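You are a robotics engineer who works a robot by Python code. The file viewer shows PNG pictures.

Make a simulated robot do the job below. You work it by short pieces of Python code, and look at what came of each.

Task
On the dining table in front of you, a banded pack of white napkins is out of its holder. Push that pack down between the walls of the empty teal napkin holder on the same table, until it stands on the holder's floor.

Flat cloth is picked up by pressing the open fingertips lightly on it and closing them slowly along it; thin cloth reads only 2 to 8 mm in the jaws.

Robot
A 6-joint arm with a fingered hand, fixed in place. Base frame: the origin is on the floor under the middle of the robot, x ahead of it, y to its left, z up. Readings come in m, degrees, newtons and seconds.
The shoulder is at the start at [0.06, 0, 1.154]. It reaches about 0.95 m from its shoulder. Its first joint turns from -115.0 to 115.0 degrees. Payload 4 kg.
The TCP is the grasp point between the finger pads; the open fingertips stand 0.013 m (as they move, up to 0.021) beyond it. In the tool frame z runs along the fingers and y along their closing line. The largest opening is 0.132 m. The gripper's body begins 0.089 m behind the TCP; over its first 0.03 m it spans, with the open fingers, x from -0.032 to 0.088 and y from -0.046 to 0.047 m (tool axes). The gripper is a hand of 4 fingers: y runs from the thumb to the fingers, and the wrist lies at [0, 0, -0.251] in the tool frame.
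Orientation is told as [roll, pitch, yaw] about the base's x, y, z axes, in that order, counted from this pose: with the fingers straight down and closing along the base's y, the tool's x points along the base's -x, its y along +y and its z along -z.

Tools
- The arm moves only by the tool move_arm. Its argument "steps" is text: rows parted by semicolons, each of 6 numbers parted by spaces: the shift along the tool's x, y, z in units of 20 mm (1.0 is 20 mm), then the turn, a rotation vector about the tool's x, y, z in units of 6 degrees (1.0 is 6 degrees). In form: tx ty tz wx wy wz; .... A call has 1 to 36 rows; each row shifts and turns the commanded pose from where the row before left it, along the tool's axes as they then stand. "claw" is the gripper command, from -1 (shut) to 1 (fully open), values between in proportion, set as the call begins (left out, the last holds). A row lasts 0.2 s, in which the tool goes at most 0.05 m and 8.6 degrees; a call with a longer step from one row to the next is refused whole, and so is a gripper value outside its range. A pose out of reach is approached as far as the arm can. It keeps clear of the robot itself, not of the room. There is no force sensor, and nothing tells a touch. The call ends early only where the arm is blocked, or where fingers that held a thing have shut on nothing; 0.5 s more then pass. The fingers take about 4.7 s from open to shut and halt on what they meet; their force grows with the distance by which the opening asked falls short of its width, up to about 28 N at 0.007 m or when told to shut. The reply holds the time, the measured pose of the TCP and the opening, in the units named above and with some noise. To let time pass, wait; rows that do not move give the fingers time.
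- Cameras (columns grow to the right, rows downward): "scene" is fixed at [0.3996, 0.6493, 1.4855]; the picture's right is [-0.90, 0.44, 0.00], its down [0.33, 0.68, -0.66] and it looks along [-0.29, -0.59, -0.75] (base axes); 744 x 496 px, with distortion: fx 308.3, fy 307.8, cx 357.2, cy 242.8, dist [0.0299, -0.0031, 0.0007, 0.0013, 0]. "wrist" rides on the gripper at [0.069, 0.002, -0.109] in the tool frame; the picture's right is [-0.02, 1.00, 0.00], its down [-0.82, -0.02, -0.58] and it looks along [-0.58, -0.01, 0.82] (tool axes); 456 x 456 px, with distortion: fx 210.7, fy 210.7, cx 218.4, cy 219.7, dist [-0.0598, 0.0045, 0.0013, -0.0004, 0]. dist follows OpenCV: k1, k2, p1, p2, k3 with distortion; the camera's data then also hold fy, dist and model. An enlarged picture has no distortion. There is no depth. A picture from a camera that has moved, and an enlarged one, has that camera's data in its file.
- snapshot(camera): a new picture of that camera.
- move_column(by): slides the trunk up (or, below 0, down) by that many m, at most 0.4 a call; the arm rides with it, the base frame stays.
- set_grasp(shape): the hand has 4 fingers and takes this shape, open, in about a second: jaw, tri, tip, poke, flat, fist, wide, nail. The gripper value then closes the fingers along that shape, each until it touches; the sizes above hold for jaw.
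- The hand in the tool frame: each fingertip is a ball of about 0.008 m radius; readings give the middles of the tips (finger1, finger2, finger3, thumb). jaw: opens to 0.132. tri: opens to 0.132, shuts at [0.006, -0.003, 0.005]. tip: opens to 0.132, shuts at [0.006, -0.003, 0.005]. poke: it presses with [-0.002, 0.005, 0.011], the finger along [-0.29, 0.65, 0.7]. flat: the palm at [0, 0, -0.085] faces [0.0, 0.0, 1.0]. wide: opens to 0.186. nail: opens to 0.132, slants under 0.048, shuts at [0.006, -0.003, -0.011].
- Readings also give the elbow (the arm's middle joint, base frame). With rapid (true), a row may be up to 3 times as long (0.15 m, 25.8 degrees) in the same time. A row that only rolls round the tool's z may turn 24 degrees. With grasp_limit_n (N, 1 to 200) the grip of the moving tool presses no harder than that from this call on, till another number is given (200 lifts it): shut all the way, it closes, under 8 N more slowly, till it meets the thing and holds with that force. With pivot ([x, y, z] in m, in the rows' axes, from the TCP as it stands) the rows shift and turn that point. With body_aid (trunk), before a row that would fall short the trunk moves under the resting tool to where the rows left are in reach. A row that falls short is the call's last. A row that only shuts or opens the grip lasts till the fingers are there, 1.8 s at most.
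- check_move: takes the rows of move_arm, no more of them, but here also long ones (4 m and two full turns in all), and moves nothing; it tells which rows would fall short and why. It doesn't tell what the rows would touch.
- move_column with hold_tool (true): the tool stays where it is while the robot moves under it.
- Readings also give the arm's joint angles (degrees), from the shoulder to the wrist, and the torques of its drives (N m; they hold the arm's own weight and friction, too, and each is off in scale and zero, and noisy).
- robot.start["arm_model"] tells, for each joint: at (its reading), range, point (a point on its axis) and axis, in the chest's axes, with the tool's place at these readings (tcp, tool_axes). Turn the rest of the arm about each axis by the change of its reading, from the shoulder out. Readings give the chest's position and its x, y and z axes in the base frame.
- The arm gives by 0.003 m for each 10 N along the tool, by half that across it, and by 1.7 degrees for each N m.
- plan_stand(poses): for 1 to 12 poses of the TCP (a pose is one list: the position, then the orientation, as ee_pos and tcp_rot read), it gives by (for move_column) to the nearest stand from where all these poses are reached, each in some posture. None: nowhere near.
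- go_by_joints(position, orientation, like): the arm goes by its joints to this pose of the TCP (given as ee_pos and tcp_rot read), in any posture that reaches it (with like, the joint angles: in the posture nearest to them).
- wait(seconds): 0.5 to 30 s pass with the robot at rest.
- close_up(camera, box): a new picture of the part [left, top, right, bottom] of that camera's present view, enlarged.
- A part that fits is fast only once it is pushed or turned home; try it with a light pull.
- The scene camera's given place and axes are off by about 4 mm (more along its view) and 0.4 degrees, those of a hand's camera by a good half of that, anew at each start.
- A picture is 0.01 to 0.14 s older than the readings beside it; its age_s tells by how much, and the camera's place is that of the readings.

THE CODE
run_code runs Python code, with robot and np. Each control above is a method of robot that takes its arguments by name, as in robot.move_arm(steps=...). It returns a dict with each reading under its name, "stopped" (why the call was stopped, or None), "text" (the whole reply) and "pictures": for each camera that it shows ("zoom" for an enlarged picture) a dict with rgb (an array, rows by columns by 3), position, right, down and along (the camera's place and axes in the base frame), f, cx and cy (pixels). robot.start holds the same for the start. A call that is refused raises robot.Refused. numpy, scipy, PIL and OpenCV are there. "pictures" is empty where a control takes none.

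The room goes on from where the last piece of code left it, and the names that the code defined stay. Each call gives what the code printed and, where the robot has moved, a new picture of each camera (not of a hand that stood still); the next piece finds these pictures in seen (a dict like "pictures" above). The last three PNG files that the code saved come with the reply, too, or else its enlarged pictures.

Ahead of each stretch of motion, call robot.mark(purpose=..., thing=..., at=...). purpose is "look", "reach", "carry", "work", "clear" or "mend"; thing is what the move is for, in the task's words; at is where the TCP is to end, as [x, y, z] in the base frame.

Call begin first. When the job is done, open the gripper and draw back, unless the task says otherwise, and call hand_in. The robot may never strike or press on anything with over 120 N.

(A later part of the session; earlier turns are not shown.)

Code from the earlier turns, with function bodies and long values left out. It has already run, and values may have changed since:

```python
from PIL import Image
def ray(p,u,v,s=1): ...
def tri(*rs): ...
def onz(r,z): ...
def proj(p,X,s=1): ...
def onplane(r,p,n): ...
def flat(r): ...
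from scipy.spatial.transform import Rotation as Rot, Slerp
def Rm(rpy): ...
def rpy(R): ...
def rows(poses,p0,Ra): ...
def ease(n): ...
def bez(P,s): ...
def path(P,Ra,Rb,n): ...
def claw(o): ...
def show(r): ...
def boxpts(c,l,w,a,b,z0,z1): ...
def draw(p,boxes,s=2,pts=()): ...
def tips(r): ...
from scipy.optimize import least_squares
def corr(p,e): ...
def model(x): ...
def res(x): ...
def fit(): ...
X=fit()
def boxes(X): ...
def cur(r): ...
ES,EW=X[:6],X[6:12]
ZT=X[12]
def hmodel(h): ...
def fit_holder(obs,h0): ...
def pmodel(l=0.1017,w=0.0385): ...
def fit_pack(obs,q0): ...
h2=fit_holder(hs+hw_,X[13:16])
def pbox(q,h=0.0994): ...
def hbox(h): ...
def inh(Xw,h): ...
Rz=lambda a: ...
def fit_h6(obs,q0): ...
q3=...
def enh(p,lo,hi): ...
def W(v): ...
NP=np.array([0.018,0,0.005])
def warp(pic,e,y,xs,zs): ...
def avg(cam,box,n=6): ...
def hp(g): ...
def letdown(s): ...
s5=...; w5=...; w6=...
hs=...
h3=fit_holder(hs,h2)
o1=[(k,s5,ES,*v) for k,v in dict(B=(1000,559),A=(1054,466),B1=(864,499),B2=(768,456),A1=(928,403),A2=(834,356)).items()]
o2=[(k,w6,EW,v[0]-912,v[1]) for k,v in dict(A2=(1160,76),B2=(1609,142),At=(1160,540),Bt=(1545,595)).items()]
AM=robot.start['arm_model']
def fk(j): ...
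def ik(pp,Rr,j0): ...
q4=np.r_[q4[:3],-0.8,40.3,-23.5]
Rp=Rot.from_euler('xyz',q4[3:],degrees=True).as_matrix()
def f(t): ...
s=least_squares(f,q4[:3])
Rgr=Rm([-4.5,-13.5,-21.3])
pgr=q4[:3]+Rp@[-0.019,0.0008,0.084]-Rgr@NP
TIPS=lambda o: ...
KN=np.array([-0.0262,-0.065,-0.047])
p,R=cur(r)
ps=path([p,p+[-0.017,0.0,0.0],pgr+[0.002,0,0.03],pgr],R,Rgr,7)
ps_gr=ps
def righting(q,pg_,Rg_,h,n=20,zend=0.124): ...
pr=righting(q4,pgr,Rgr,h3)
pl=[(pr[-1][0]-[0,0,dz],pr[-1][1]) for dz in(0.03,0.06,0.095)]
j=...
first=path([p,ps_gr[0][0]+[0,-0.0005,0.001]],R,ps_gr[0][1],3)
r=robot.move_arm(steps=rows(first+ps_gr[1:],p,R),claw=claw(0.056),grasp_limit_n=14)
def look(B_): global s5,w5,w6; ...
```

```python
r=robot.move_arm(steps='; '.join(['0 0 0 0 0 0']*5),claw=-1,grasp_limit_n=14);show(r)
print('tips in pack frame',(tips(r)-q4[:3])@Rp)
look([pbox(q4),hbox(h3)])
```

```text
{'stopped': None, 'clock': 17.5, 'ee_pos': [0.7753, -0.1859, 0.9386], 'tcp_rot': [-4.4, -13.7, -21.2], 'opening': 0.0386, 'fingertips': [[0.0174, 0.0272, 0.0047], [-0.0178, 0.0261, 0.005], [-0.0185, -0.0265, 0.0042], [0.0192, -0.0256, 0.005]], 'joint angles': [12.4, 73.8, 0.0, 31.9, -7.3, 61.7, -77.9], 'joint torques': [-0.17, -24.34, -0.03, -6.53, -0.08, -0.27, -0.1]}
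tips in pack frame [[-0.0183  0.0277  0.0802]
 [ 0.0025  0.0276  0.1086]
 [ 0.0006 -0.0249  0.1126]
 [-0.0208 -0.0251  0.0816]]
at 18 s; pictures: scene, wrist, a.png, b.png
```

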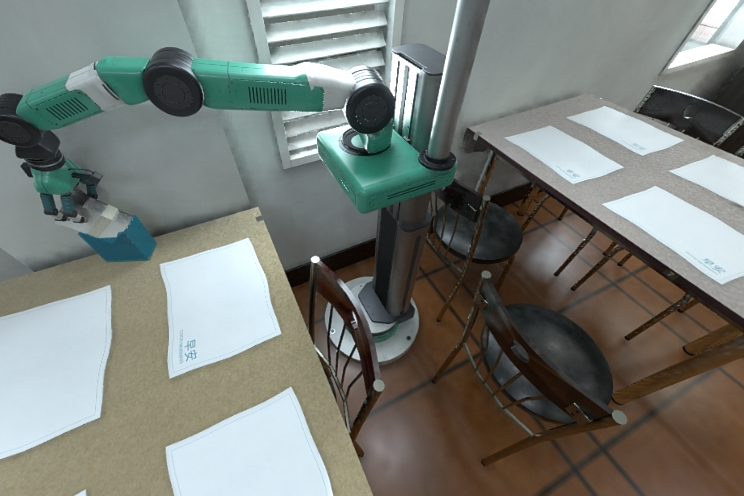

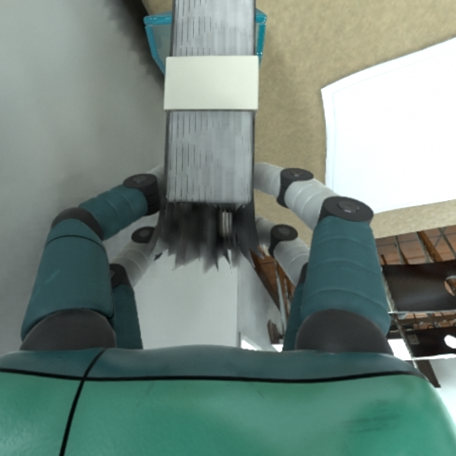

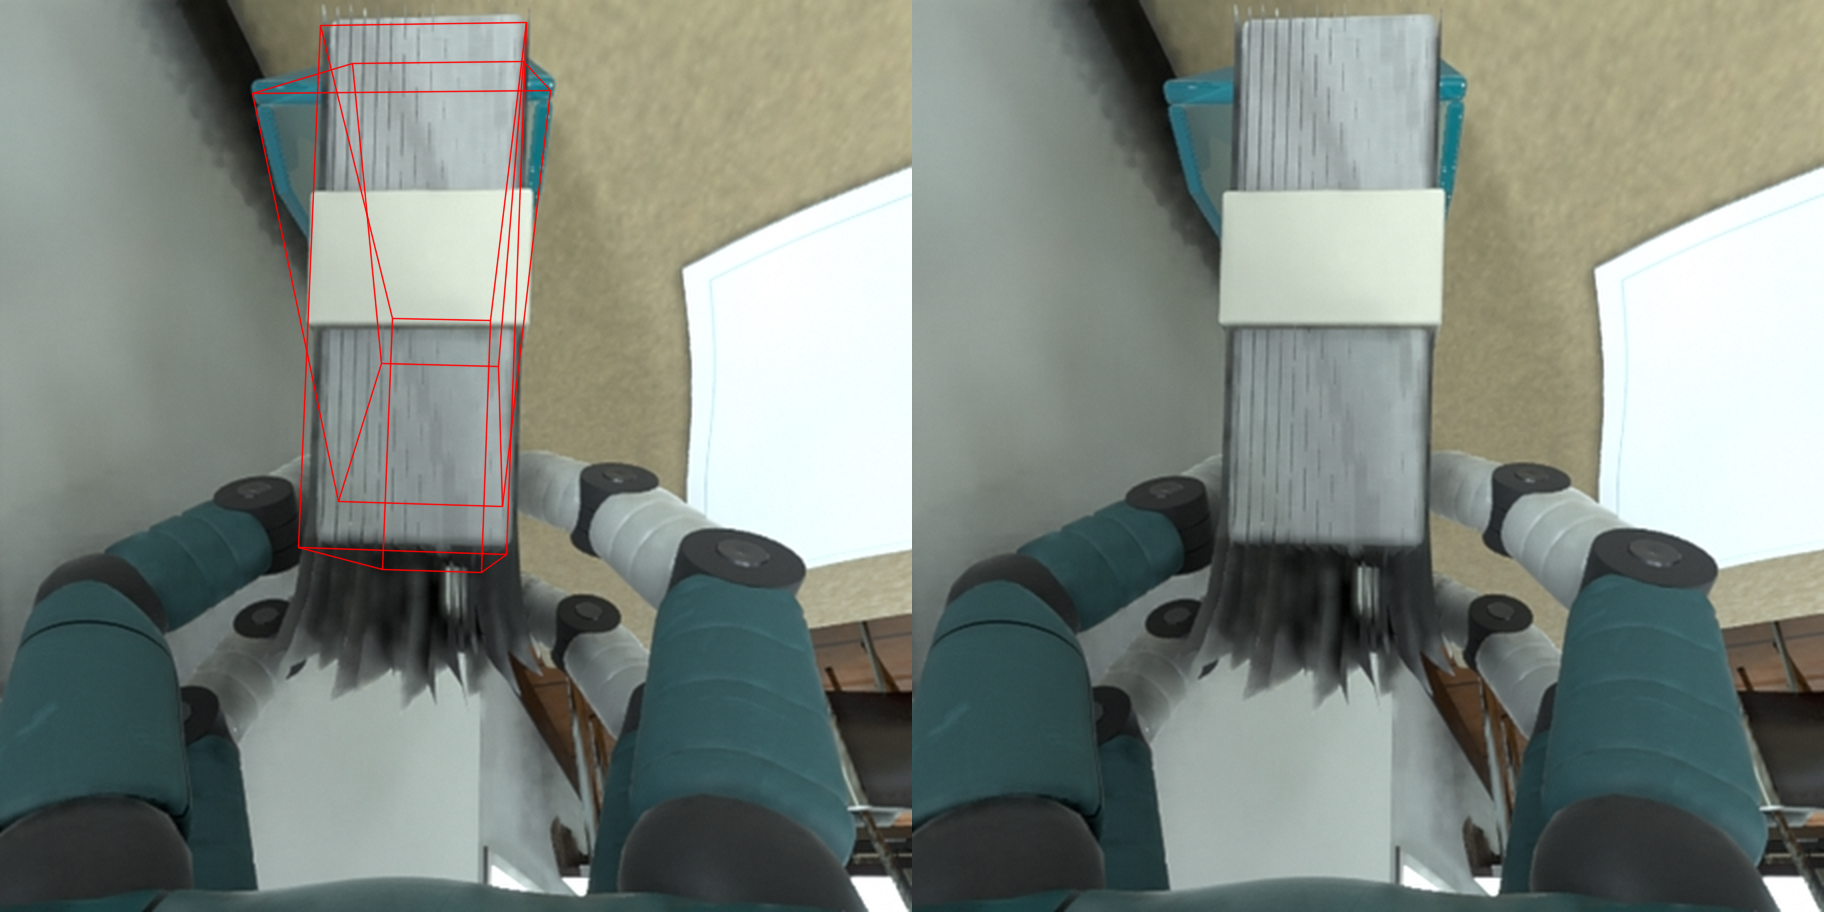

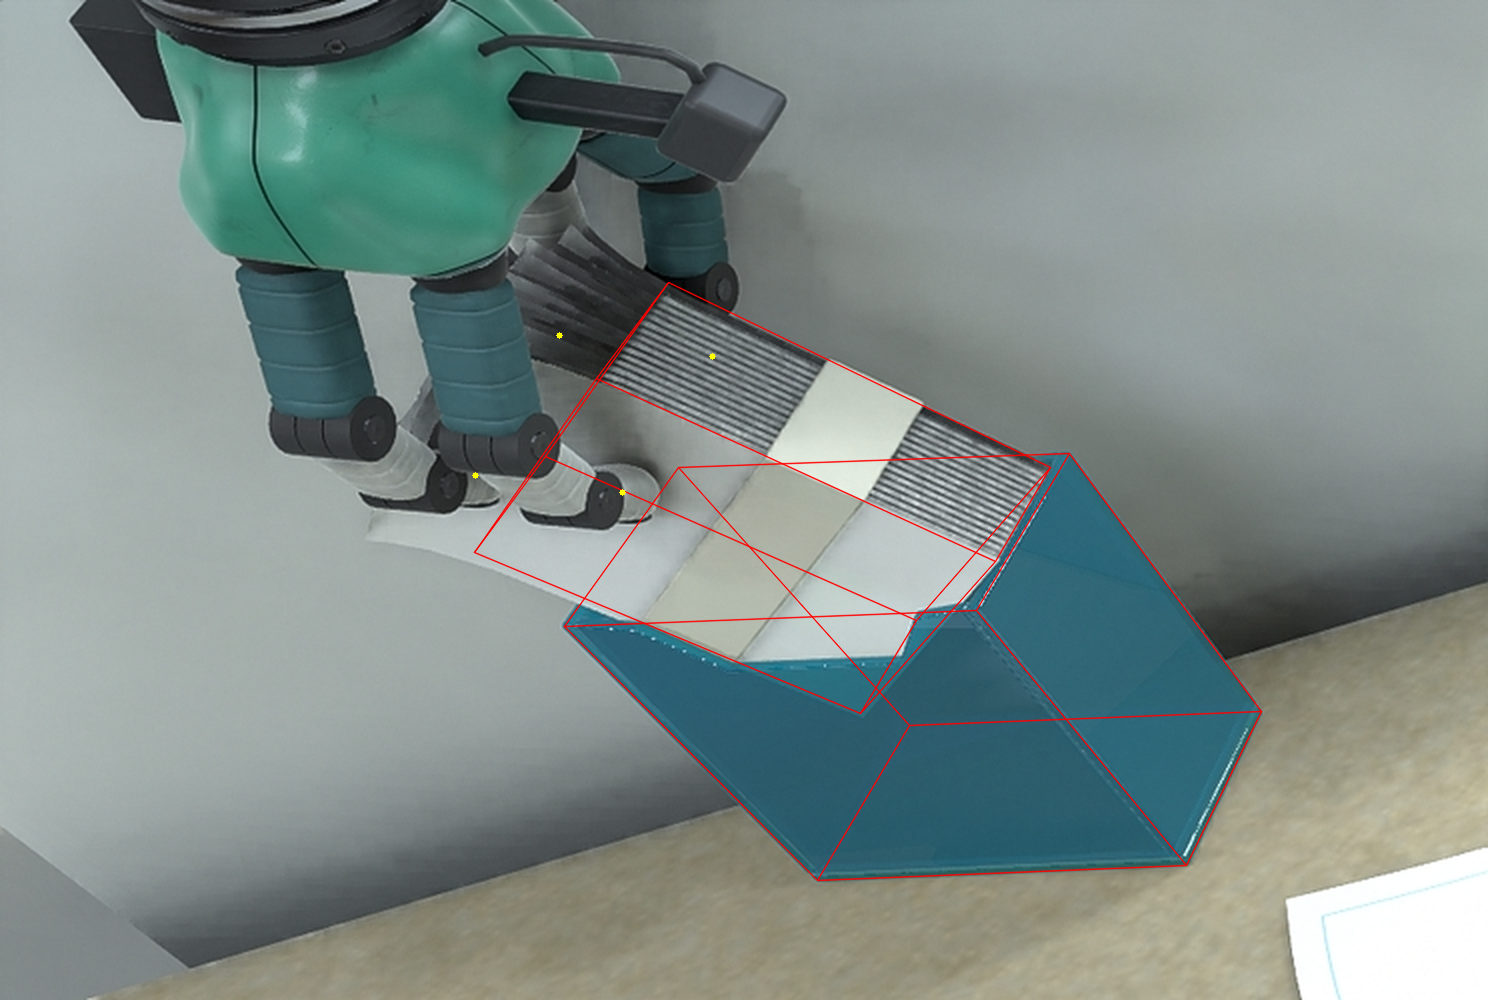

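```python
o1=[(k,s5,ES,*v) for k,v in dict(B=(999,560),A=(1052,467),B1=(864,500),B2=(767,457),A1=(923,405),A2=(828,360)).items()]
o2=[(k,w5,EW,v[0]-912,v[1]) for k,v in dict(A=(1235,16),B=(1441,12),A1=(1222,192),B1=(1445,188),A2=(1219,327),B2=(1443,326),At=(1224,546),Bt=(1430,548)).items()]
q5=fit_pack(o1+o2,q4)
p,R=cur(r)
Rp=Rot.from_euler('xyz',q5[3:],degrees=True).as_matrix()
print('tips in pack frame',(tips(r)-q5[:3])@Rp);print(inh(pbox(q5),h3))
PBt=(pbox(q5)-p)@R;grip_t=R.T@(q5[:3]-p);grip_R=R.T@Rp
pr=righting(q5,p,R,h3,n=22,zend=0.127)
for pp,Rr in pr[::3]:
    b=inh(pp+PBt@Rr.T,h3);print(np.round(b[:4].ravel()*1000))
w_grip=w5
robot.mark(purpose='mend',thing='banded pack of white napkins',at=[float(v) for v in pr[-1][0]])
r=robot.move_arm(steps=rows(pr[:9],p,R));show(r);print(pr[8][0],rpy(pr[8][1]))
p,R=cur(r)
look([p+PBt@R.T,hbox(h3)])
```

```text
pack [  0.7248  -0.1661   0.8562  -1.9708  39.6588 -23.6035] res mm [-0.3  0.1 -0.8 -0.5  1.2  1.   0.3  0.4  1.3 -0.7  1.3 -0.7 -0.2  0.3
  0.4 -0.6  1.   0.5 -0.4  0.7  0.8 -0.4 -0.5 -0.3 -0.1  0.8  0.1  1.2]
tips in pack frame [[-0.0166  0.0254  0.0802]
 [ 0.0046  0.0248  0.1084]
 [ 0.0028 -0.0277  0.1114]
 [-0.019  -0.0273  0.0806]]
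[[-0.0689 -0.012   0.1369]
 [-0.0693  0.027   0.1358]
 [ 0.0078  0.0259  0.072 ]
 [ 0.0081 -0.0131  0.073 ]
 [-0.0055 -0.0095  0.2133]
 [-0.0058  0.0295  0.2123]
 [ 0.0712  0.0284  0.1484]
 [ 0.0715 -0.0106  0.1495]]
[-69. -12. 137. -69.  27. 136.   9.  26.  74.   9. -13.  75.]
[-67. -12. 138. -67.  27. 137.  15.  26.  81.  15. -13.  82.]
[-64. -13. 138. -64.  26. 138.  23.  25.  90.  24. -14.  90.]
[-60. -15. 137. -60.  24. 137.  32.  24.  99.  33. -15. 100.]
[-56. -16. 135. -56.  23. 135.  40.  22. 108.  40. -17. 109.]
[-53. -18. 132. -53.  21. 132.  46.  21. 116.  46. -18. 117.]
[-51. -18. 129. -51.  21. 129.  49.  21. 123.  49. -18. 123.]
[-50. -18. 127. -50.  20. 127.  50.  20. 127.  50. -18. 127.]
{'stopped': None, 'clock': 19.8, 'ee_pos': [0.7682, -0.185, 0.9621], 'tcp_rot': [-4.4, -28.6, -21.4], 'opening': 0.0386, 'fingertips': [[0.0174, 0.0272, 0.0047], [-0.0178, 0.0261, 0.005], [-0.0185, -0.0265, 0.0042], [0.0192, -0.0256, 0.005]], 'joint angles': [11.6, 58.1, 0.0, 67.9, -19.2, 27.8, -64.2], 'joint torques': [-0.37, -22.31, -0.07, -6.2, -0.19, -0.42, -0.06]}
[ 0.7659 -0.1849  0.9625] [ -4.1856 -28.9478 -21.2426]
at 20 s; pictures: scene, wrist, a.png, b.png
```

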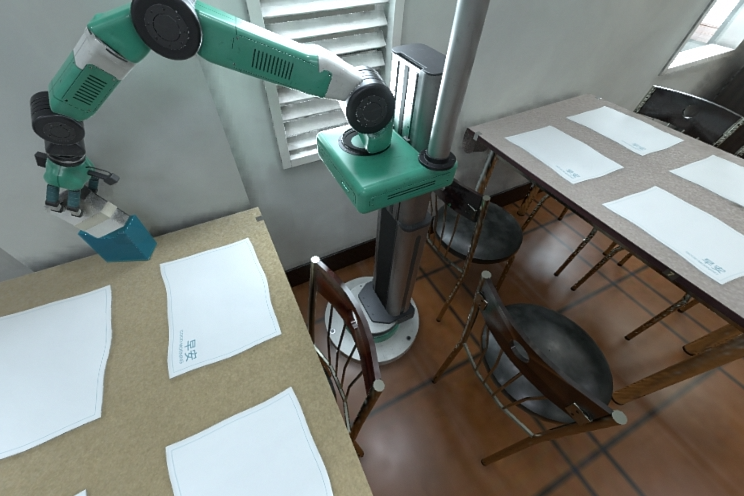

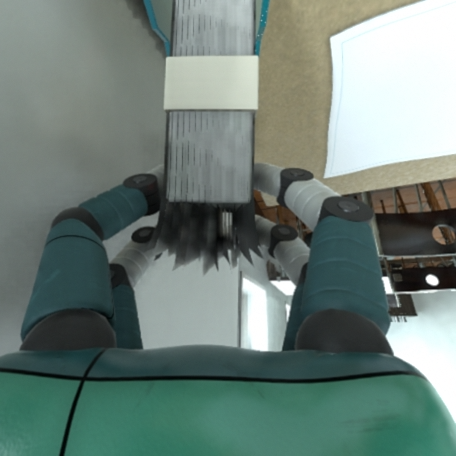

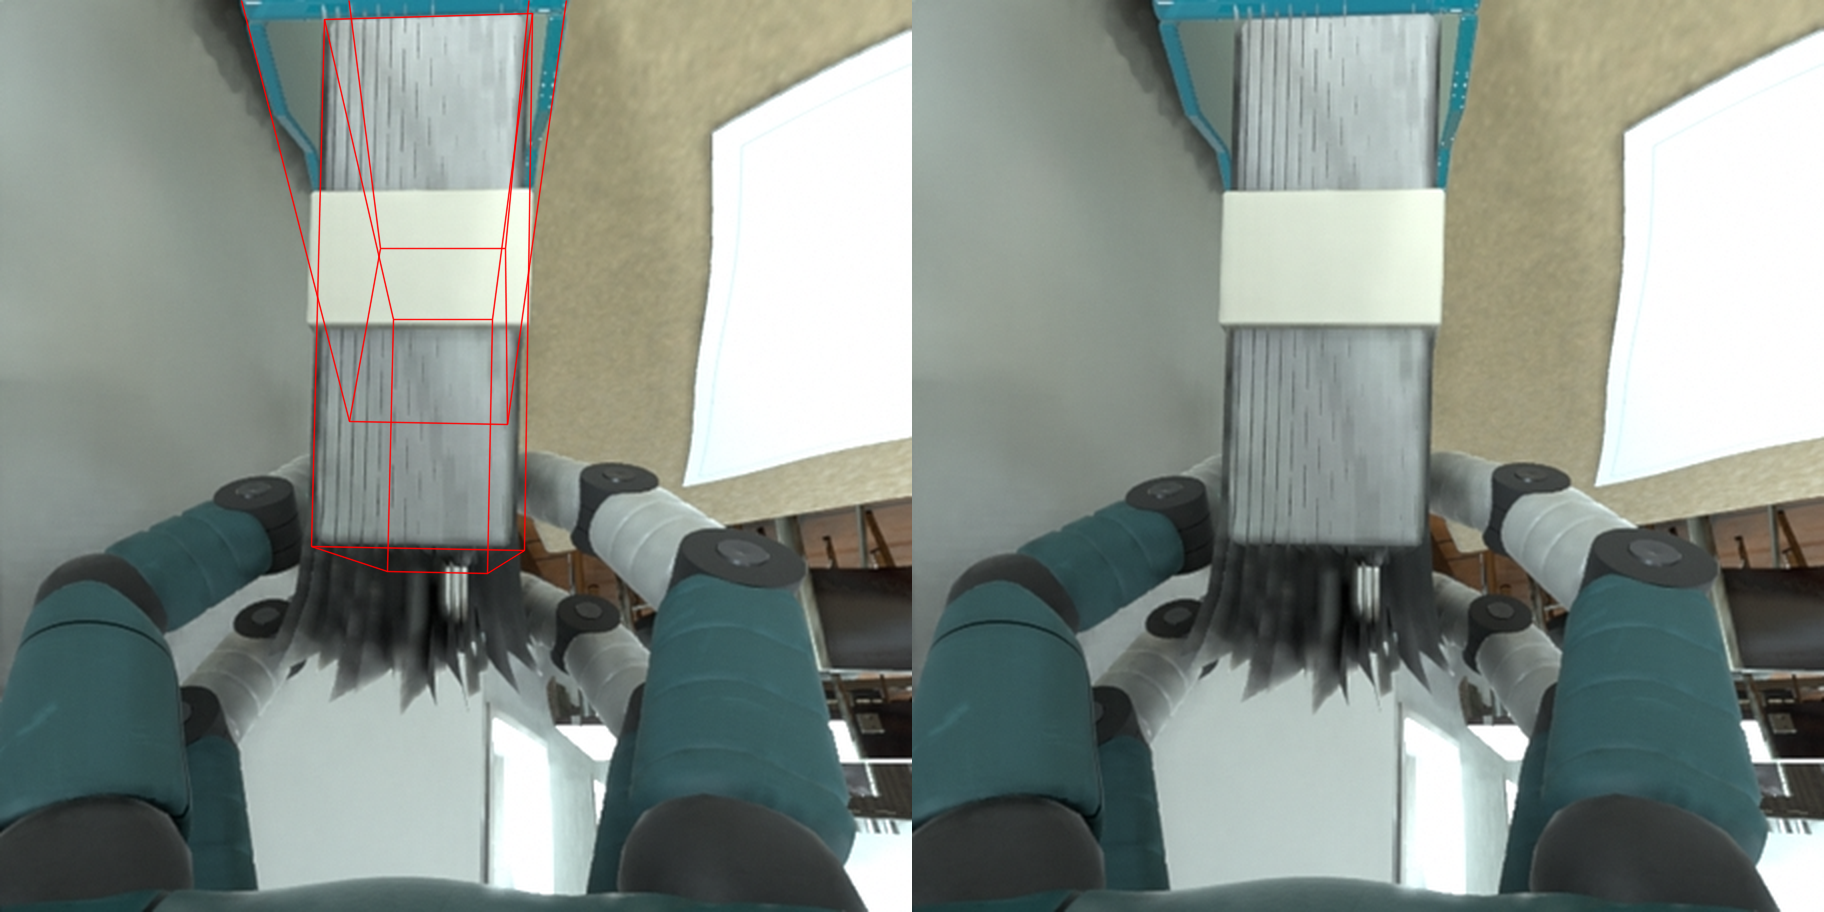

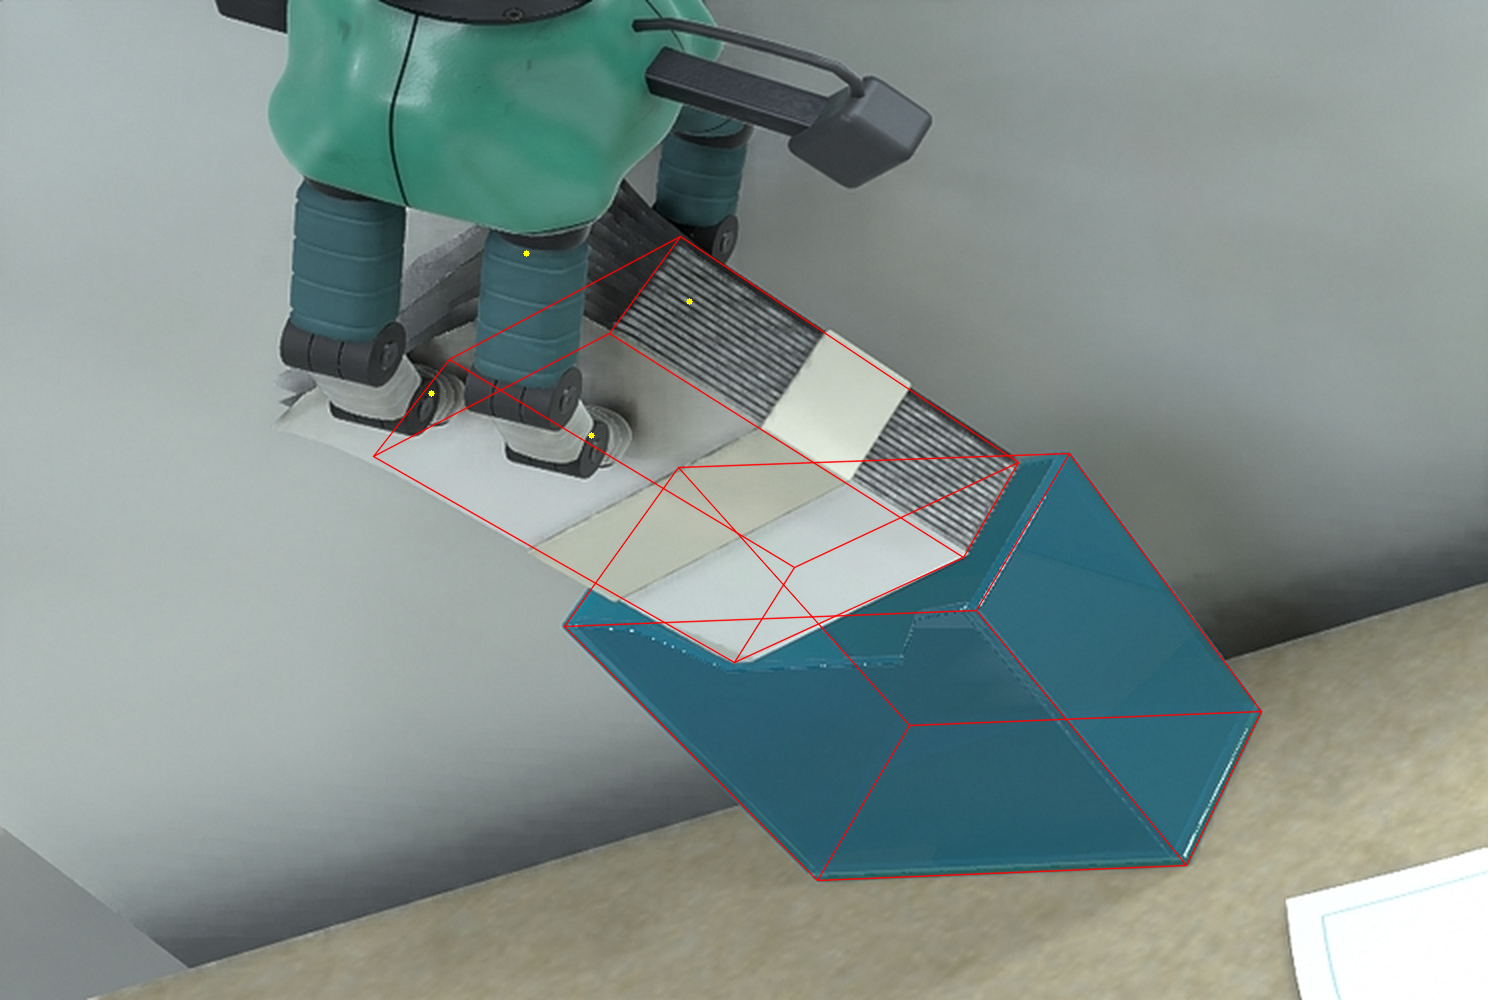

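```python
def packq(r):
    p,R=cur(r);return np.r_[p+R@grip_t,Rot.from_matrix(R@grip_R).as_euler('xyz',degrees=True)]
q6=packq(r);Rp=R@grip_R;Hh=Rz(h3[2]);Oh=np.r_[h3[:2],ZT]
E=np.array([-0.0503,0,0]);e0=inh(q6[:3]+Rp@E,h3);e1=np.array([-0.0508,0.001,0.128]);print(q6,e0)
sl=Slerp([0,1],Rot.from_matrix([Rp,Hh]));ps=[]
for s in np.arange(1,16)/15:
    Rs=sl(s).as_matrix();e=bez([e0,e1+[-0.003,0,0.008],e1],s);Rr=Rs@grip_R.T
    ps.append((Oh+Hh@e-Rs@E-Rr@grip_t,Rr))
j=r['joint angles']
for pp,Rr in ps: j=ik(pp,Rr,j);print(np.round(j))
st=rows(ps,p,R);c=robot.check_move(steps=st)['text'];print(c)
if 'every row' in c:
    r=robot.move_arm(steps=st);show(r);print(ps[-1][0],rpy(ps[-1][1]))
    p,R=cur(r);print(inh(p+PBt@R.T,h3))
    look([p+PBt@R.T,hbox(h3)])
```

```text
[  0.7392  -0.1734   0.8685  -1.2903  24.7698 -23.4376] [-0.0602  0.0063  0.1378]
[ 12.  57.  -0.  70. -23.  25. -61.]
[ 11.  56.  -0.  73. -26.  22. -57.]
[ 11.  55.   0.  76. -31.  19. -52.]
[ 11.  55.   0.  78. -38.  16. -45.]
[ 11.  54.   0.  80. -46.  14. -36.]
[ 11.  53.   0.  83. -58.  12. -25.]
[ 11.  53.   0.  85. -73.  11. -10.]
[ 11.  52.   0.  87. -90.  11.   7.]
[  11.   52.    0.   89. -106.   12.   24.]
[  11.   52.    0.   91. -119.   13.   38.]
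[  11.   51.    0.   93. -130.   15.   48.]
[  11.   51.    0.   94. -137.   18.   56.]
[  11.   51.    0.   96. -143.   20.   62.]
[  11.   51.    0.   98. -147.   23.   66.]
[  10.   51.    0.   99. -150.   26.   70.]
every row is in reach
fingertips at the last pose, as now bent (base frame): [[0.744, -0.154, 0.96], [0.763, -0.163, 0.989], [0.742, -0.21, 0.991], [0.721, -0.202, 0.961]]
{'stopped': None, 'clock': 23.4, 'ee_pos': [0.7383, -0.1798, 0.9786], 'tcp_rot': [-3.8, -53.7, -21.3], 'opening': 0.0386, 'fingertips': [[0.0174, 0.0272, 0.0047], [-0.0178, 0.0261, 0.005], [-0.0185, -0.0265, 0.0042], [0.0192, -0.0256, 0.005]], 'joint angles': [10.4, 50.9, 0.0, 99.8, -150.7, 26.4, 69.9], 'joint torques': [0.07, -19.35, -0.21, -5.2, -0.17, 0.98, -0.11]}
[ 0.7397 -0.1802  0.9779] [ -3.6687 -53.3955 -21.5324]
[[-0.0514 -0.0189  0.1286]
 [-0.0515  0.0201  0.1285]
 [ 0.0485  0.0203  0.129 ]
 [ 0.0486 -0.0186  0.1291]
 [-0.052  -0.0187  0.228 ]
 [-0.0521  0.0202  0.2279]
 [ 0.048   0.0205  0.2284]
 [ 0.0481 -0.0185  0.2285]]
at 23 s; pictures: scene, wrist, a.png, b.png
```

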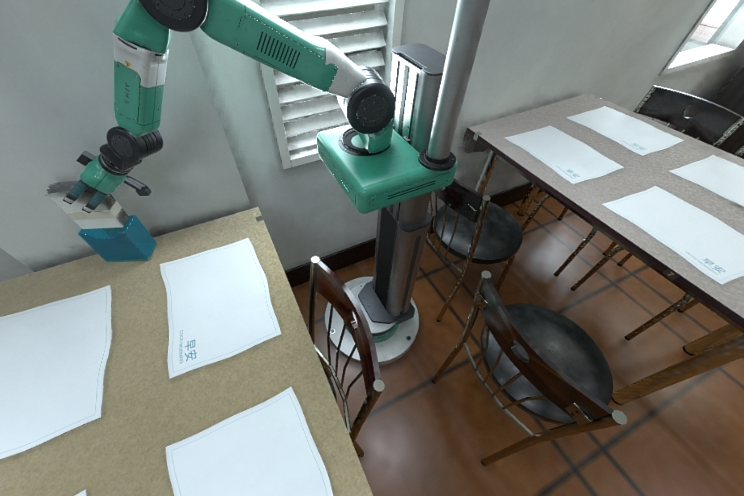

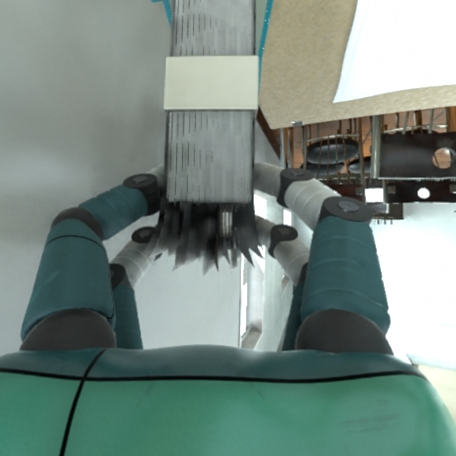

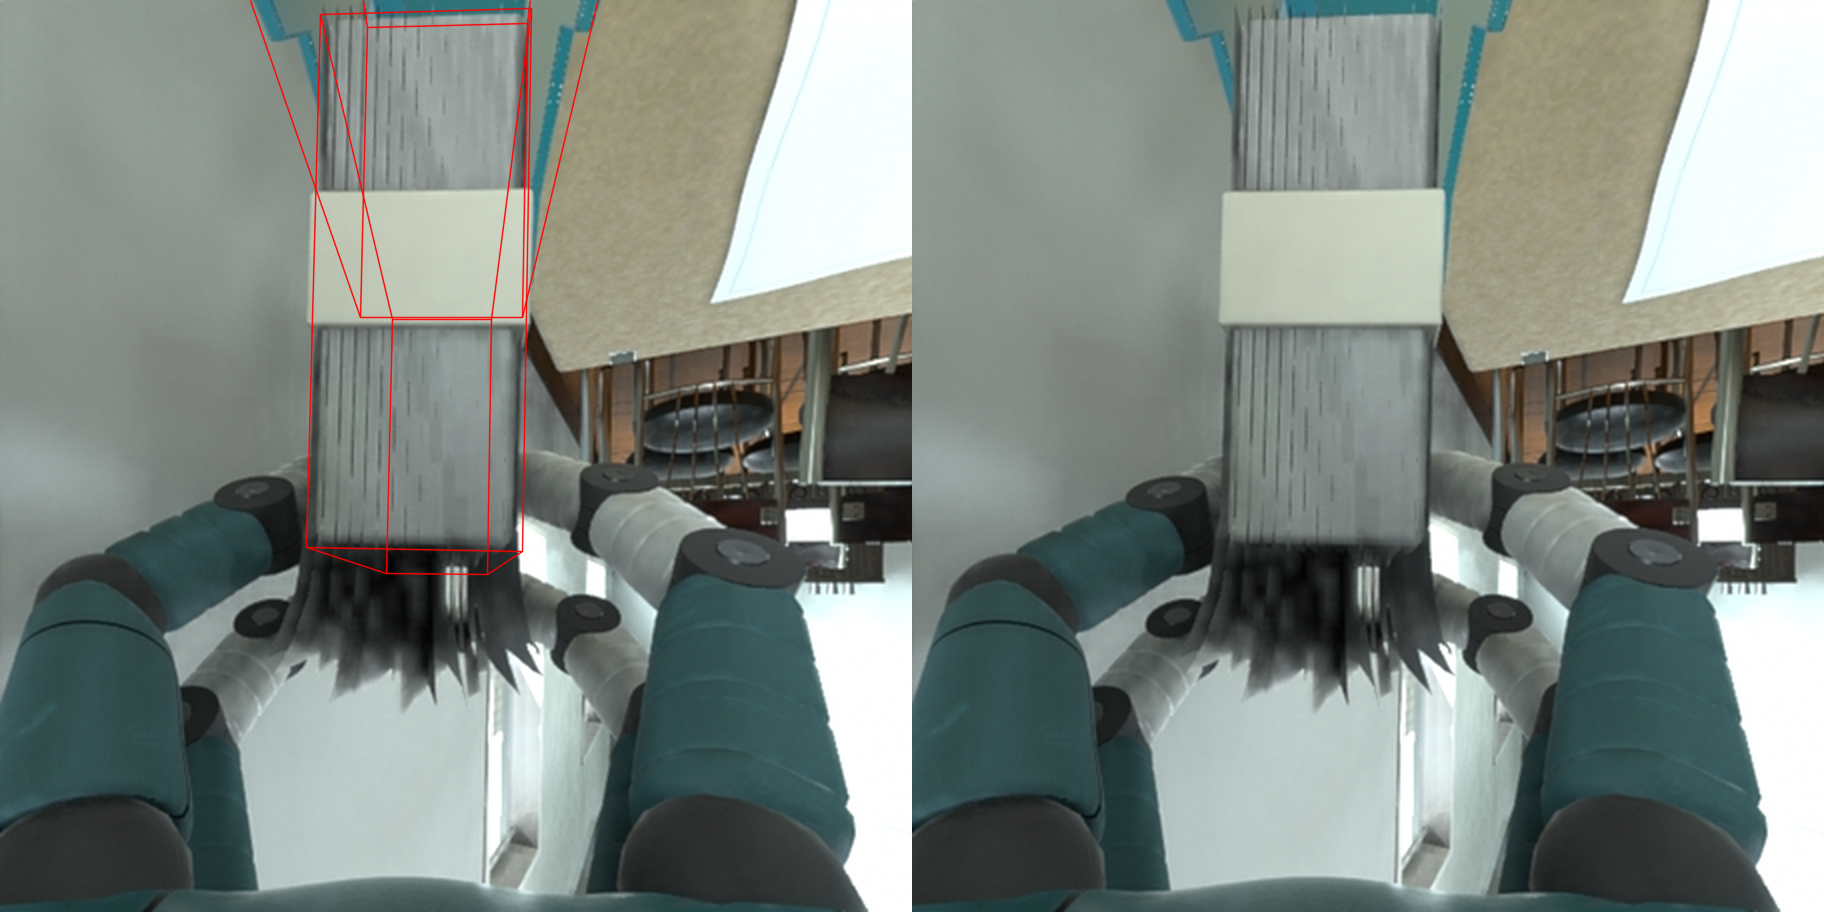

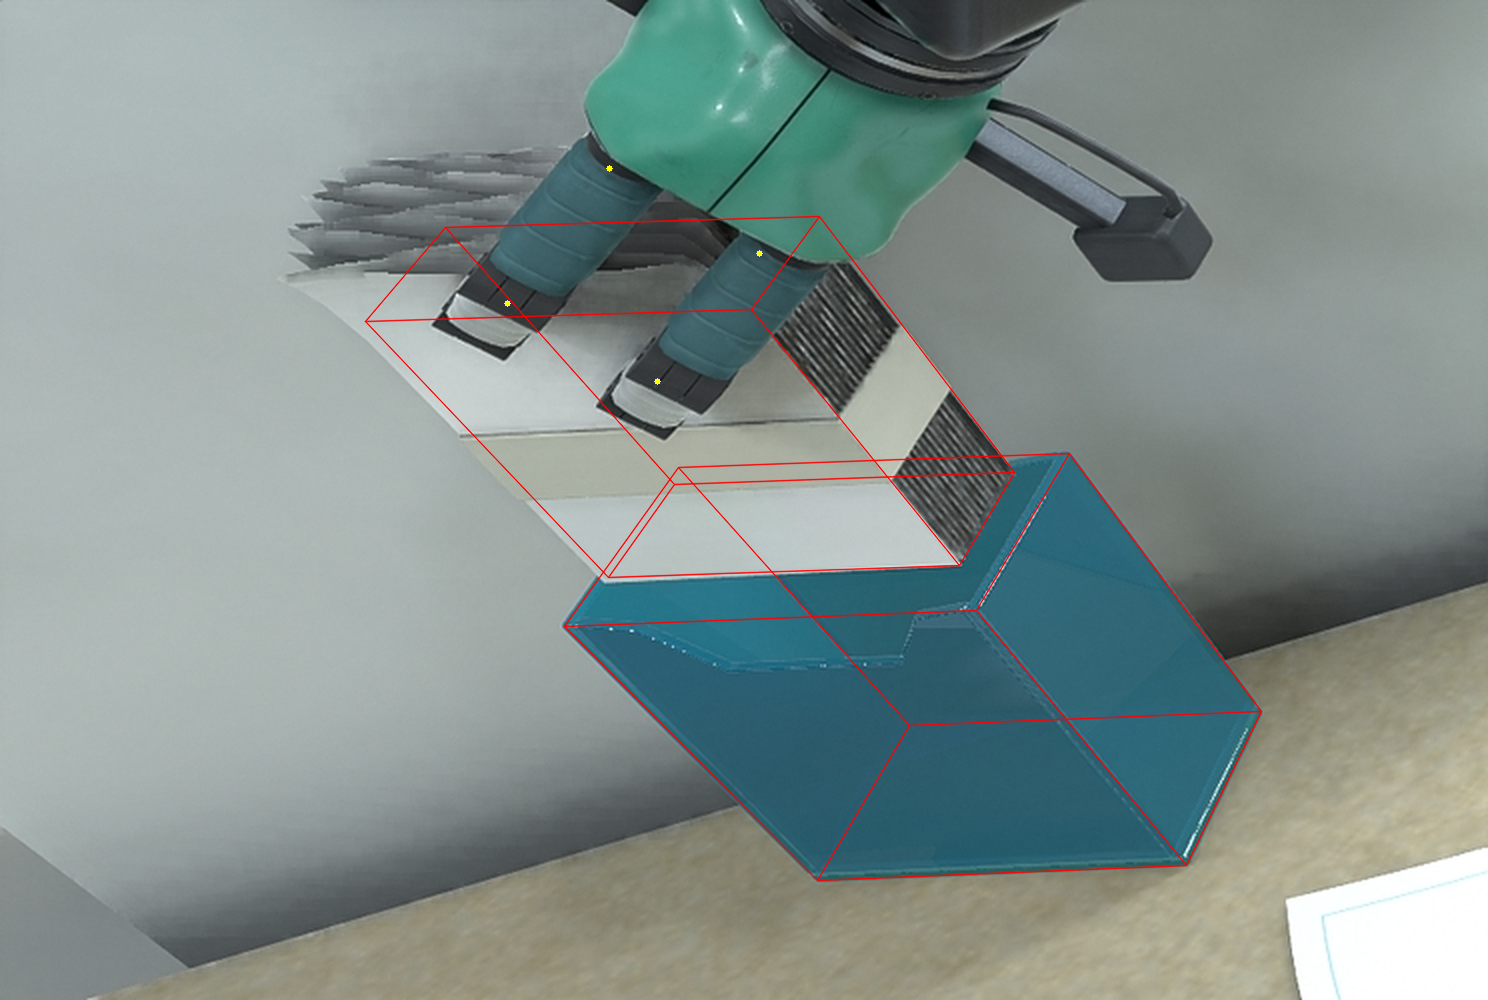

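```python
xs_=np.arange(-0.0588,0.0588,0.0005);top=np.interp(np.abs(xs_),[0,0.0252,0.0404,0.0588],[0.1012,0.1012,0.1205,0.1225])
WP=np.vstack([np.c_[xs_,np.full_like(xs_,y),top] for y in(-0.0333,-0.030,0.030,0.0333)])
chains=[[((.0174,.0272,.005),.0085),((.018,.041,-.012),.0105),((.018,.0512,-.045),.012)],[((.019,-.0256,.005),.0085),((.018,-.034,-.016),.011),((.018,-.055,-.041),.012)]]
def clear(pp,Rr):
    m=1
    for ch in chains:
        for (a,ra),(b,rb) in zip(ch[:-1],ch[1:]):
            for t in np.linspace(0,1,8):
                c=inh(pp+Rr@((1-t)*np.array(a)+t*np.array(b)),h3);m=min(m,np.linalg.norm(WP-c,axis=1).min()-((1-t)*ra+t*rb))
    return m
off=Hh@np.array([0.0012,-0.0005,0])
for dz in(0.075,0.08,0.085,0.088,0.09,0.092,0.095): print(dz,round(clear(p+off-[0,0,dz],R),4))
dmax=max(dz for dz in np.arange(0.07,0.1,0.0005) if clear(p+off-[0,0,dz],R)>0.0025);print(dmax)
p_top=p.copy();R_in=R.copy()
goal=p+off-[0,0,dmax]
robot.mark(purpose='work',thing='banded pack of white napkins',at=[float(v) for v in goal])
ps=[(p+off*min(1,dz/0.006)-[0,0,dz],R) for dz in(0.003,0.007,0.013,0.021,0.031,0.042,0.053,0.063,0.072,0.078,0.082)]
r=robot.move_arm(steps=rows(ps,p,R));show(r);print(ps[-1][0])
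p,R=cur(r);print(inh(p+PBt@R.T,h3)[:4],clear(p,R))
look([p+PBt@R.T,hbox(h3)])
```

```text
0.075 0.0142
0.08 0.0101
0.085 0.0062
0.088 0.0037
0.09 0.002
0.092 0.0003
0.095 -0.0021
0.08900000000000002
{'stopped': None, 'clock': 26.1, 'ee_pos': [0.7399, -0.1828, 0.8961], 'tcp_rot': [-3.9, -53.6, -21.3], 'opening': 0.0387, 'fingertips': [[0.0182, 0.0255, 0.0055], [-0.0178, 0.0261, 0.005], [-0.0185, -0.0265, 0.0042], [0.0192, -0.0256, 0.005]], 'joint angles': [10.6, 61.2, 0.0, 96.9, -156.6, 33.0, 76.6], 'joint torques': [-0.55, -21.39, -0.01, -4.44, -0.06, 1.15, -0.05]}
[ 0.7392 -0.1807  0.8966]
[[-0.049  -0.0211  0.0461]
 [-0.049   0.0179  0.0461]
 [ 0.051   0.018   0.0464]
 [ 0.0511 -0.021   0.0465]] 0.008747749645692611
at 26 s; pictures: scene, wrist, a.png, b.png
```

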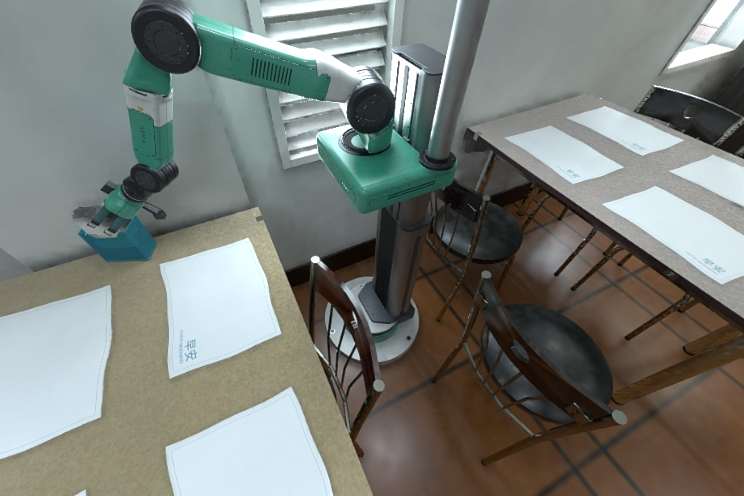

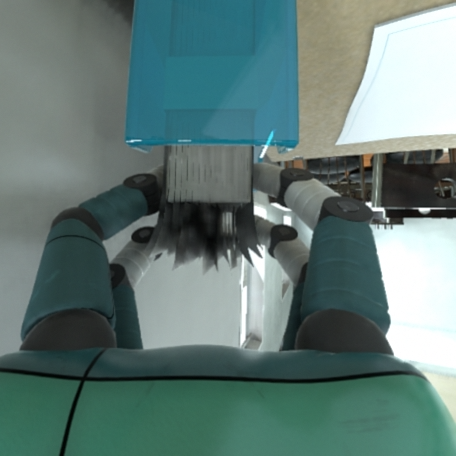

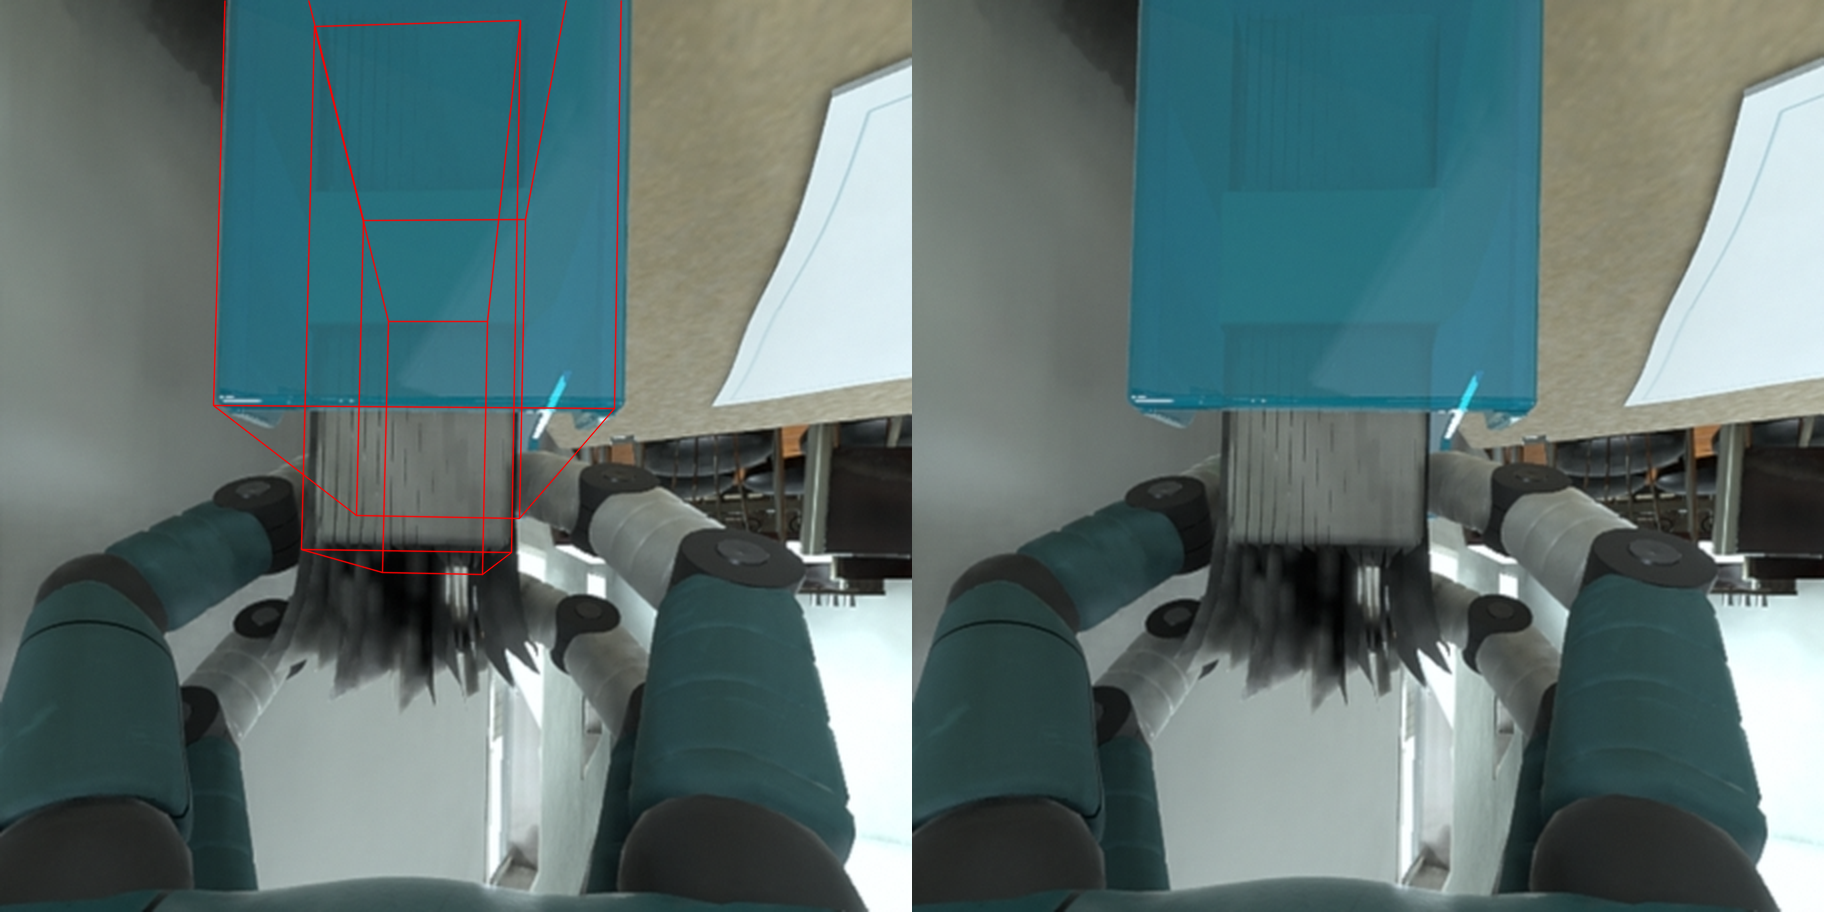

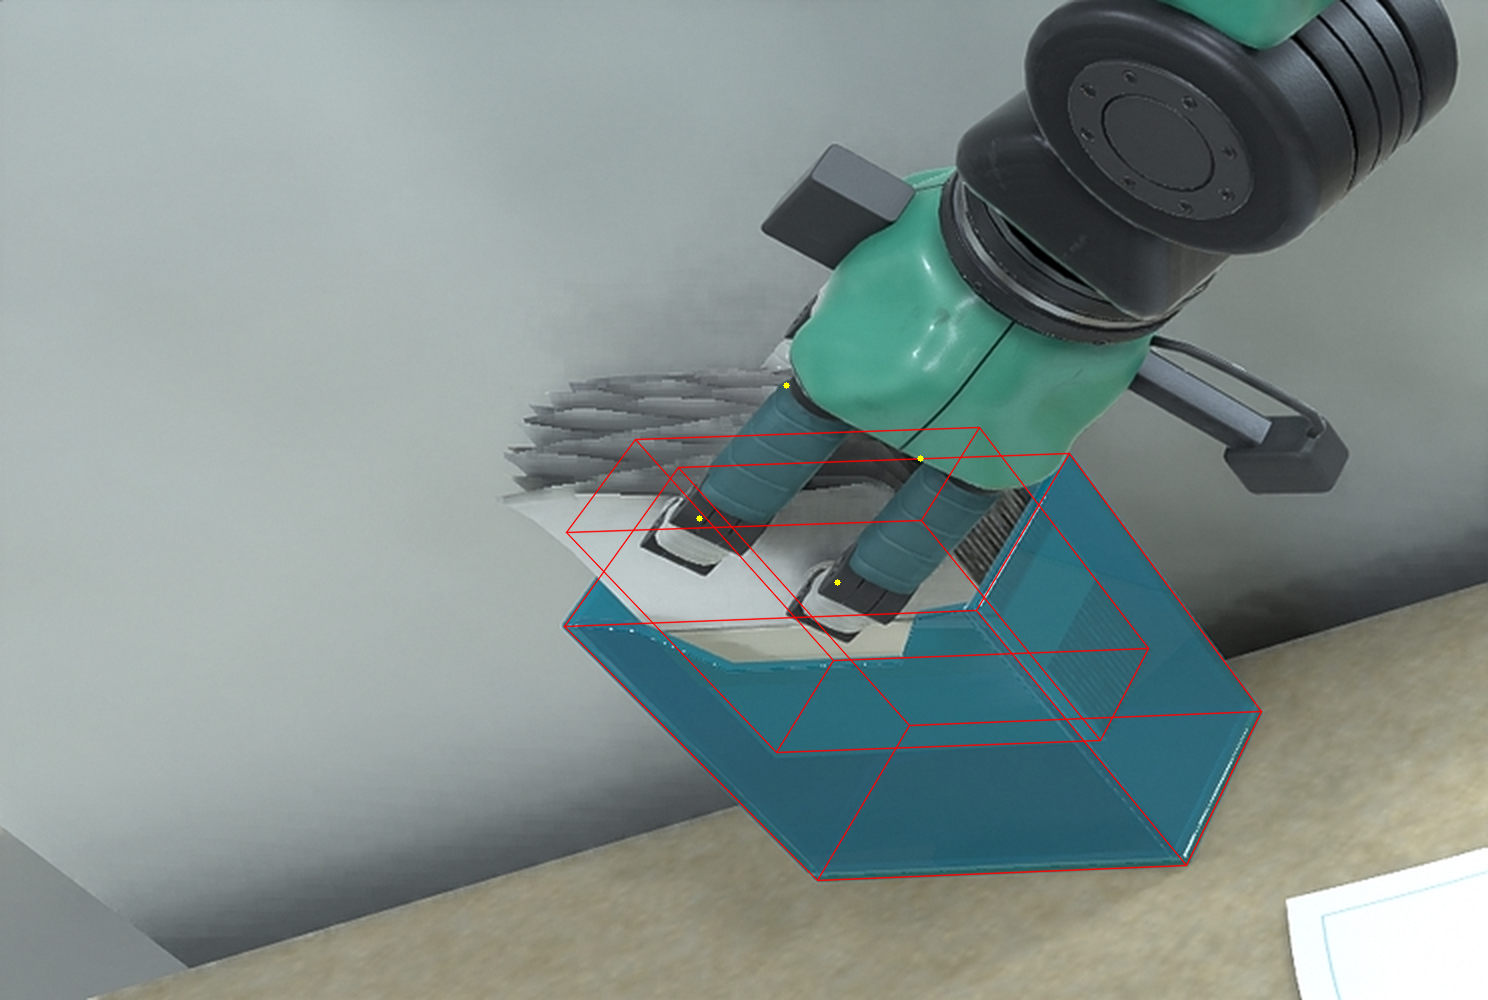

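```python
off=Hh@np.array([0.001,0.0008,0])
dz=max(d for d in np.arange(0,0.02,0.0005) if clear(p+off-[0,0,d],R)>0.002);print(dz)
ps=[(p+off*s-[0,0,dz*s],R) for s in(0.4,0.75,1)]
r=robot.move_arm(steps=rows(ps,p,R));show(r);print(ps[-1][0])
if r['stopped'] is None and abs(r['ee_pos'][2]-ps[-1][0][2])<0.002:
    r=robot.move_arm(steps='0 0 0 0 0 0; 0 0 0 0 0 0',claw=claw(0.046));show(r)
p,R=cur(r)
qseat=np.r_[h3[:2],ZT+0.0043,0,0,h3[2]]
look([pbox(qseat),hbox(h3)])
```

```text
0.009000000000000001
{'stopped': None, 'clock': 27.0, 'ee_pos': [0.7382, -0.1814, 0.8887], 'tcp_rot': [-3.9, -53.6, -21.3], 'opening': 0.0387, 'fingertips': [[0.0182, 0.0255, 0.0055], [-0.0178, 0.0261, 0.005], [-0.0185, -0.0265, 0.0042], [0.0192, -0.0256, 0.005]], 'joint angles': [10.5, 62.2, 0.0, 96.4, -156.9, 33.5, 76.9], 'joint torques': [-0.17, -20.59, -0.2, -3.69, -0.14, 1.13, -0.02]}
[ 0.7411 -0.1824  0.8871]
{'stopped': None, 'clock': 28.4, 'ee_pos': [0.7382, -0.1815, 0.889], 'tcp_rot': [-3.9, -53.6, -21.3], 'opening': 0.0466, 'fingertips': [[0.0181, 0.0299, 0.0047], [-0.0187, 0.0307, 0.0053], [-0.0186, -0.0301, 0.005], [0.0193, -0.0314, 0.0049]], 'joint angles': [10.5, 62.2, 0.0, 96.4, -156.9, 33.5, 76.9], 'joint torques': [-0.26, -20.63, 0.28, -4.24, -0.09, 0.93, -0.11]}
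at 28 s; pictures: scene, wrist, a.png, b.png
```

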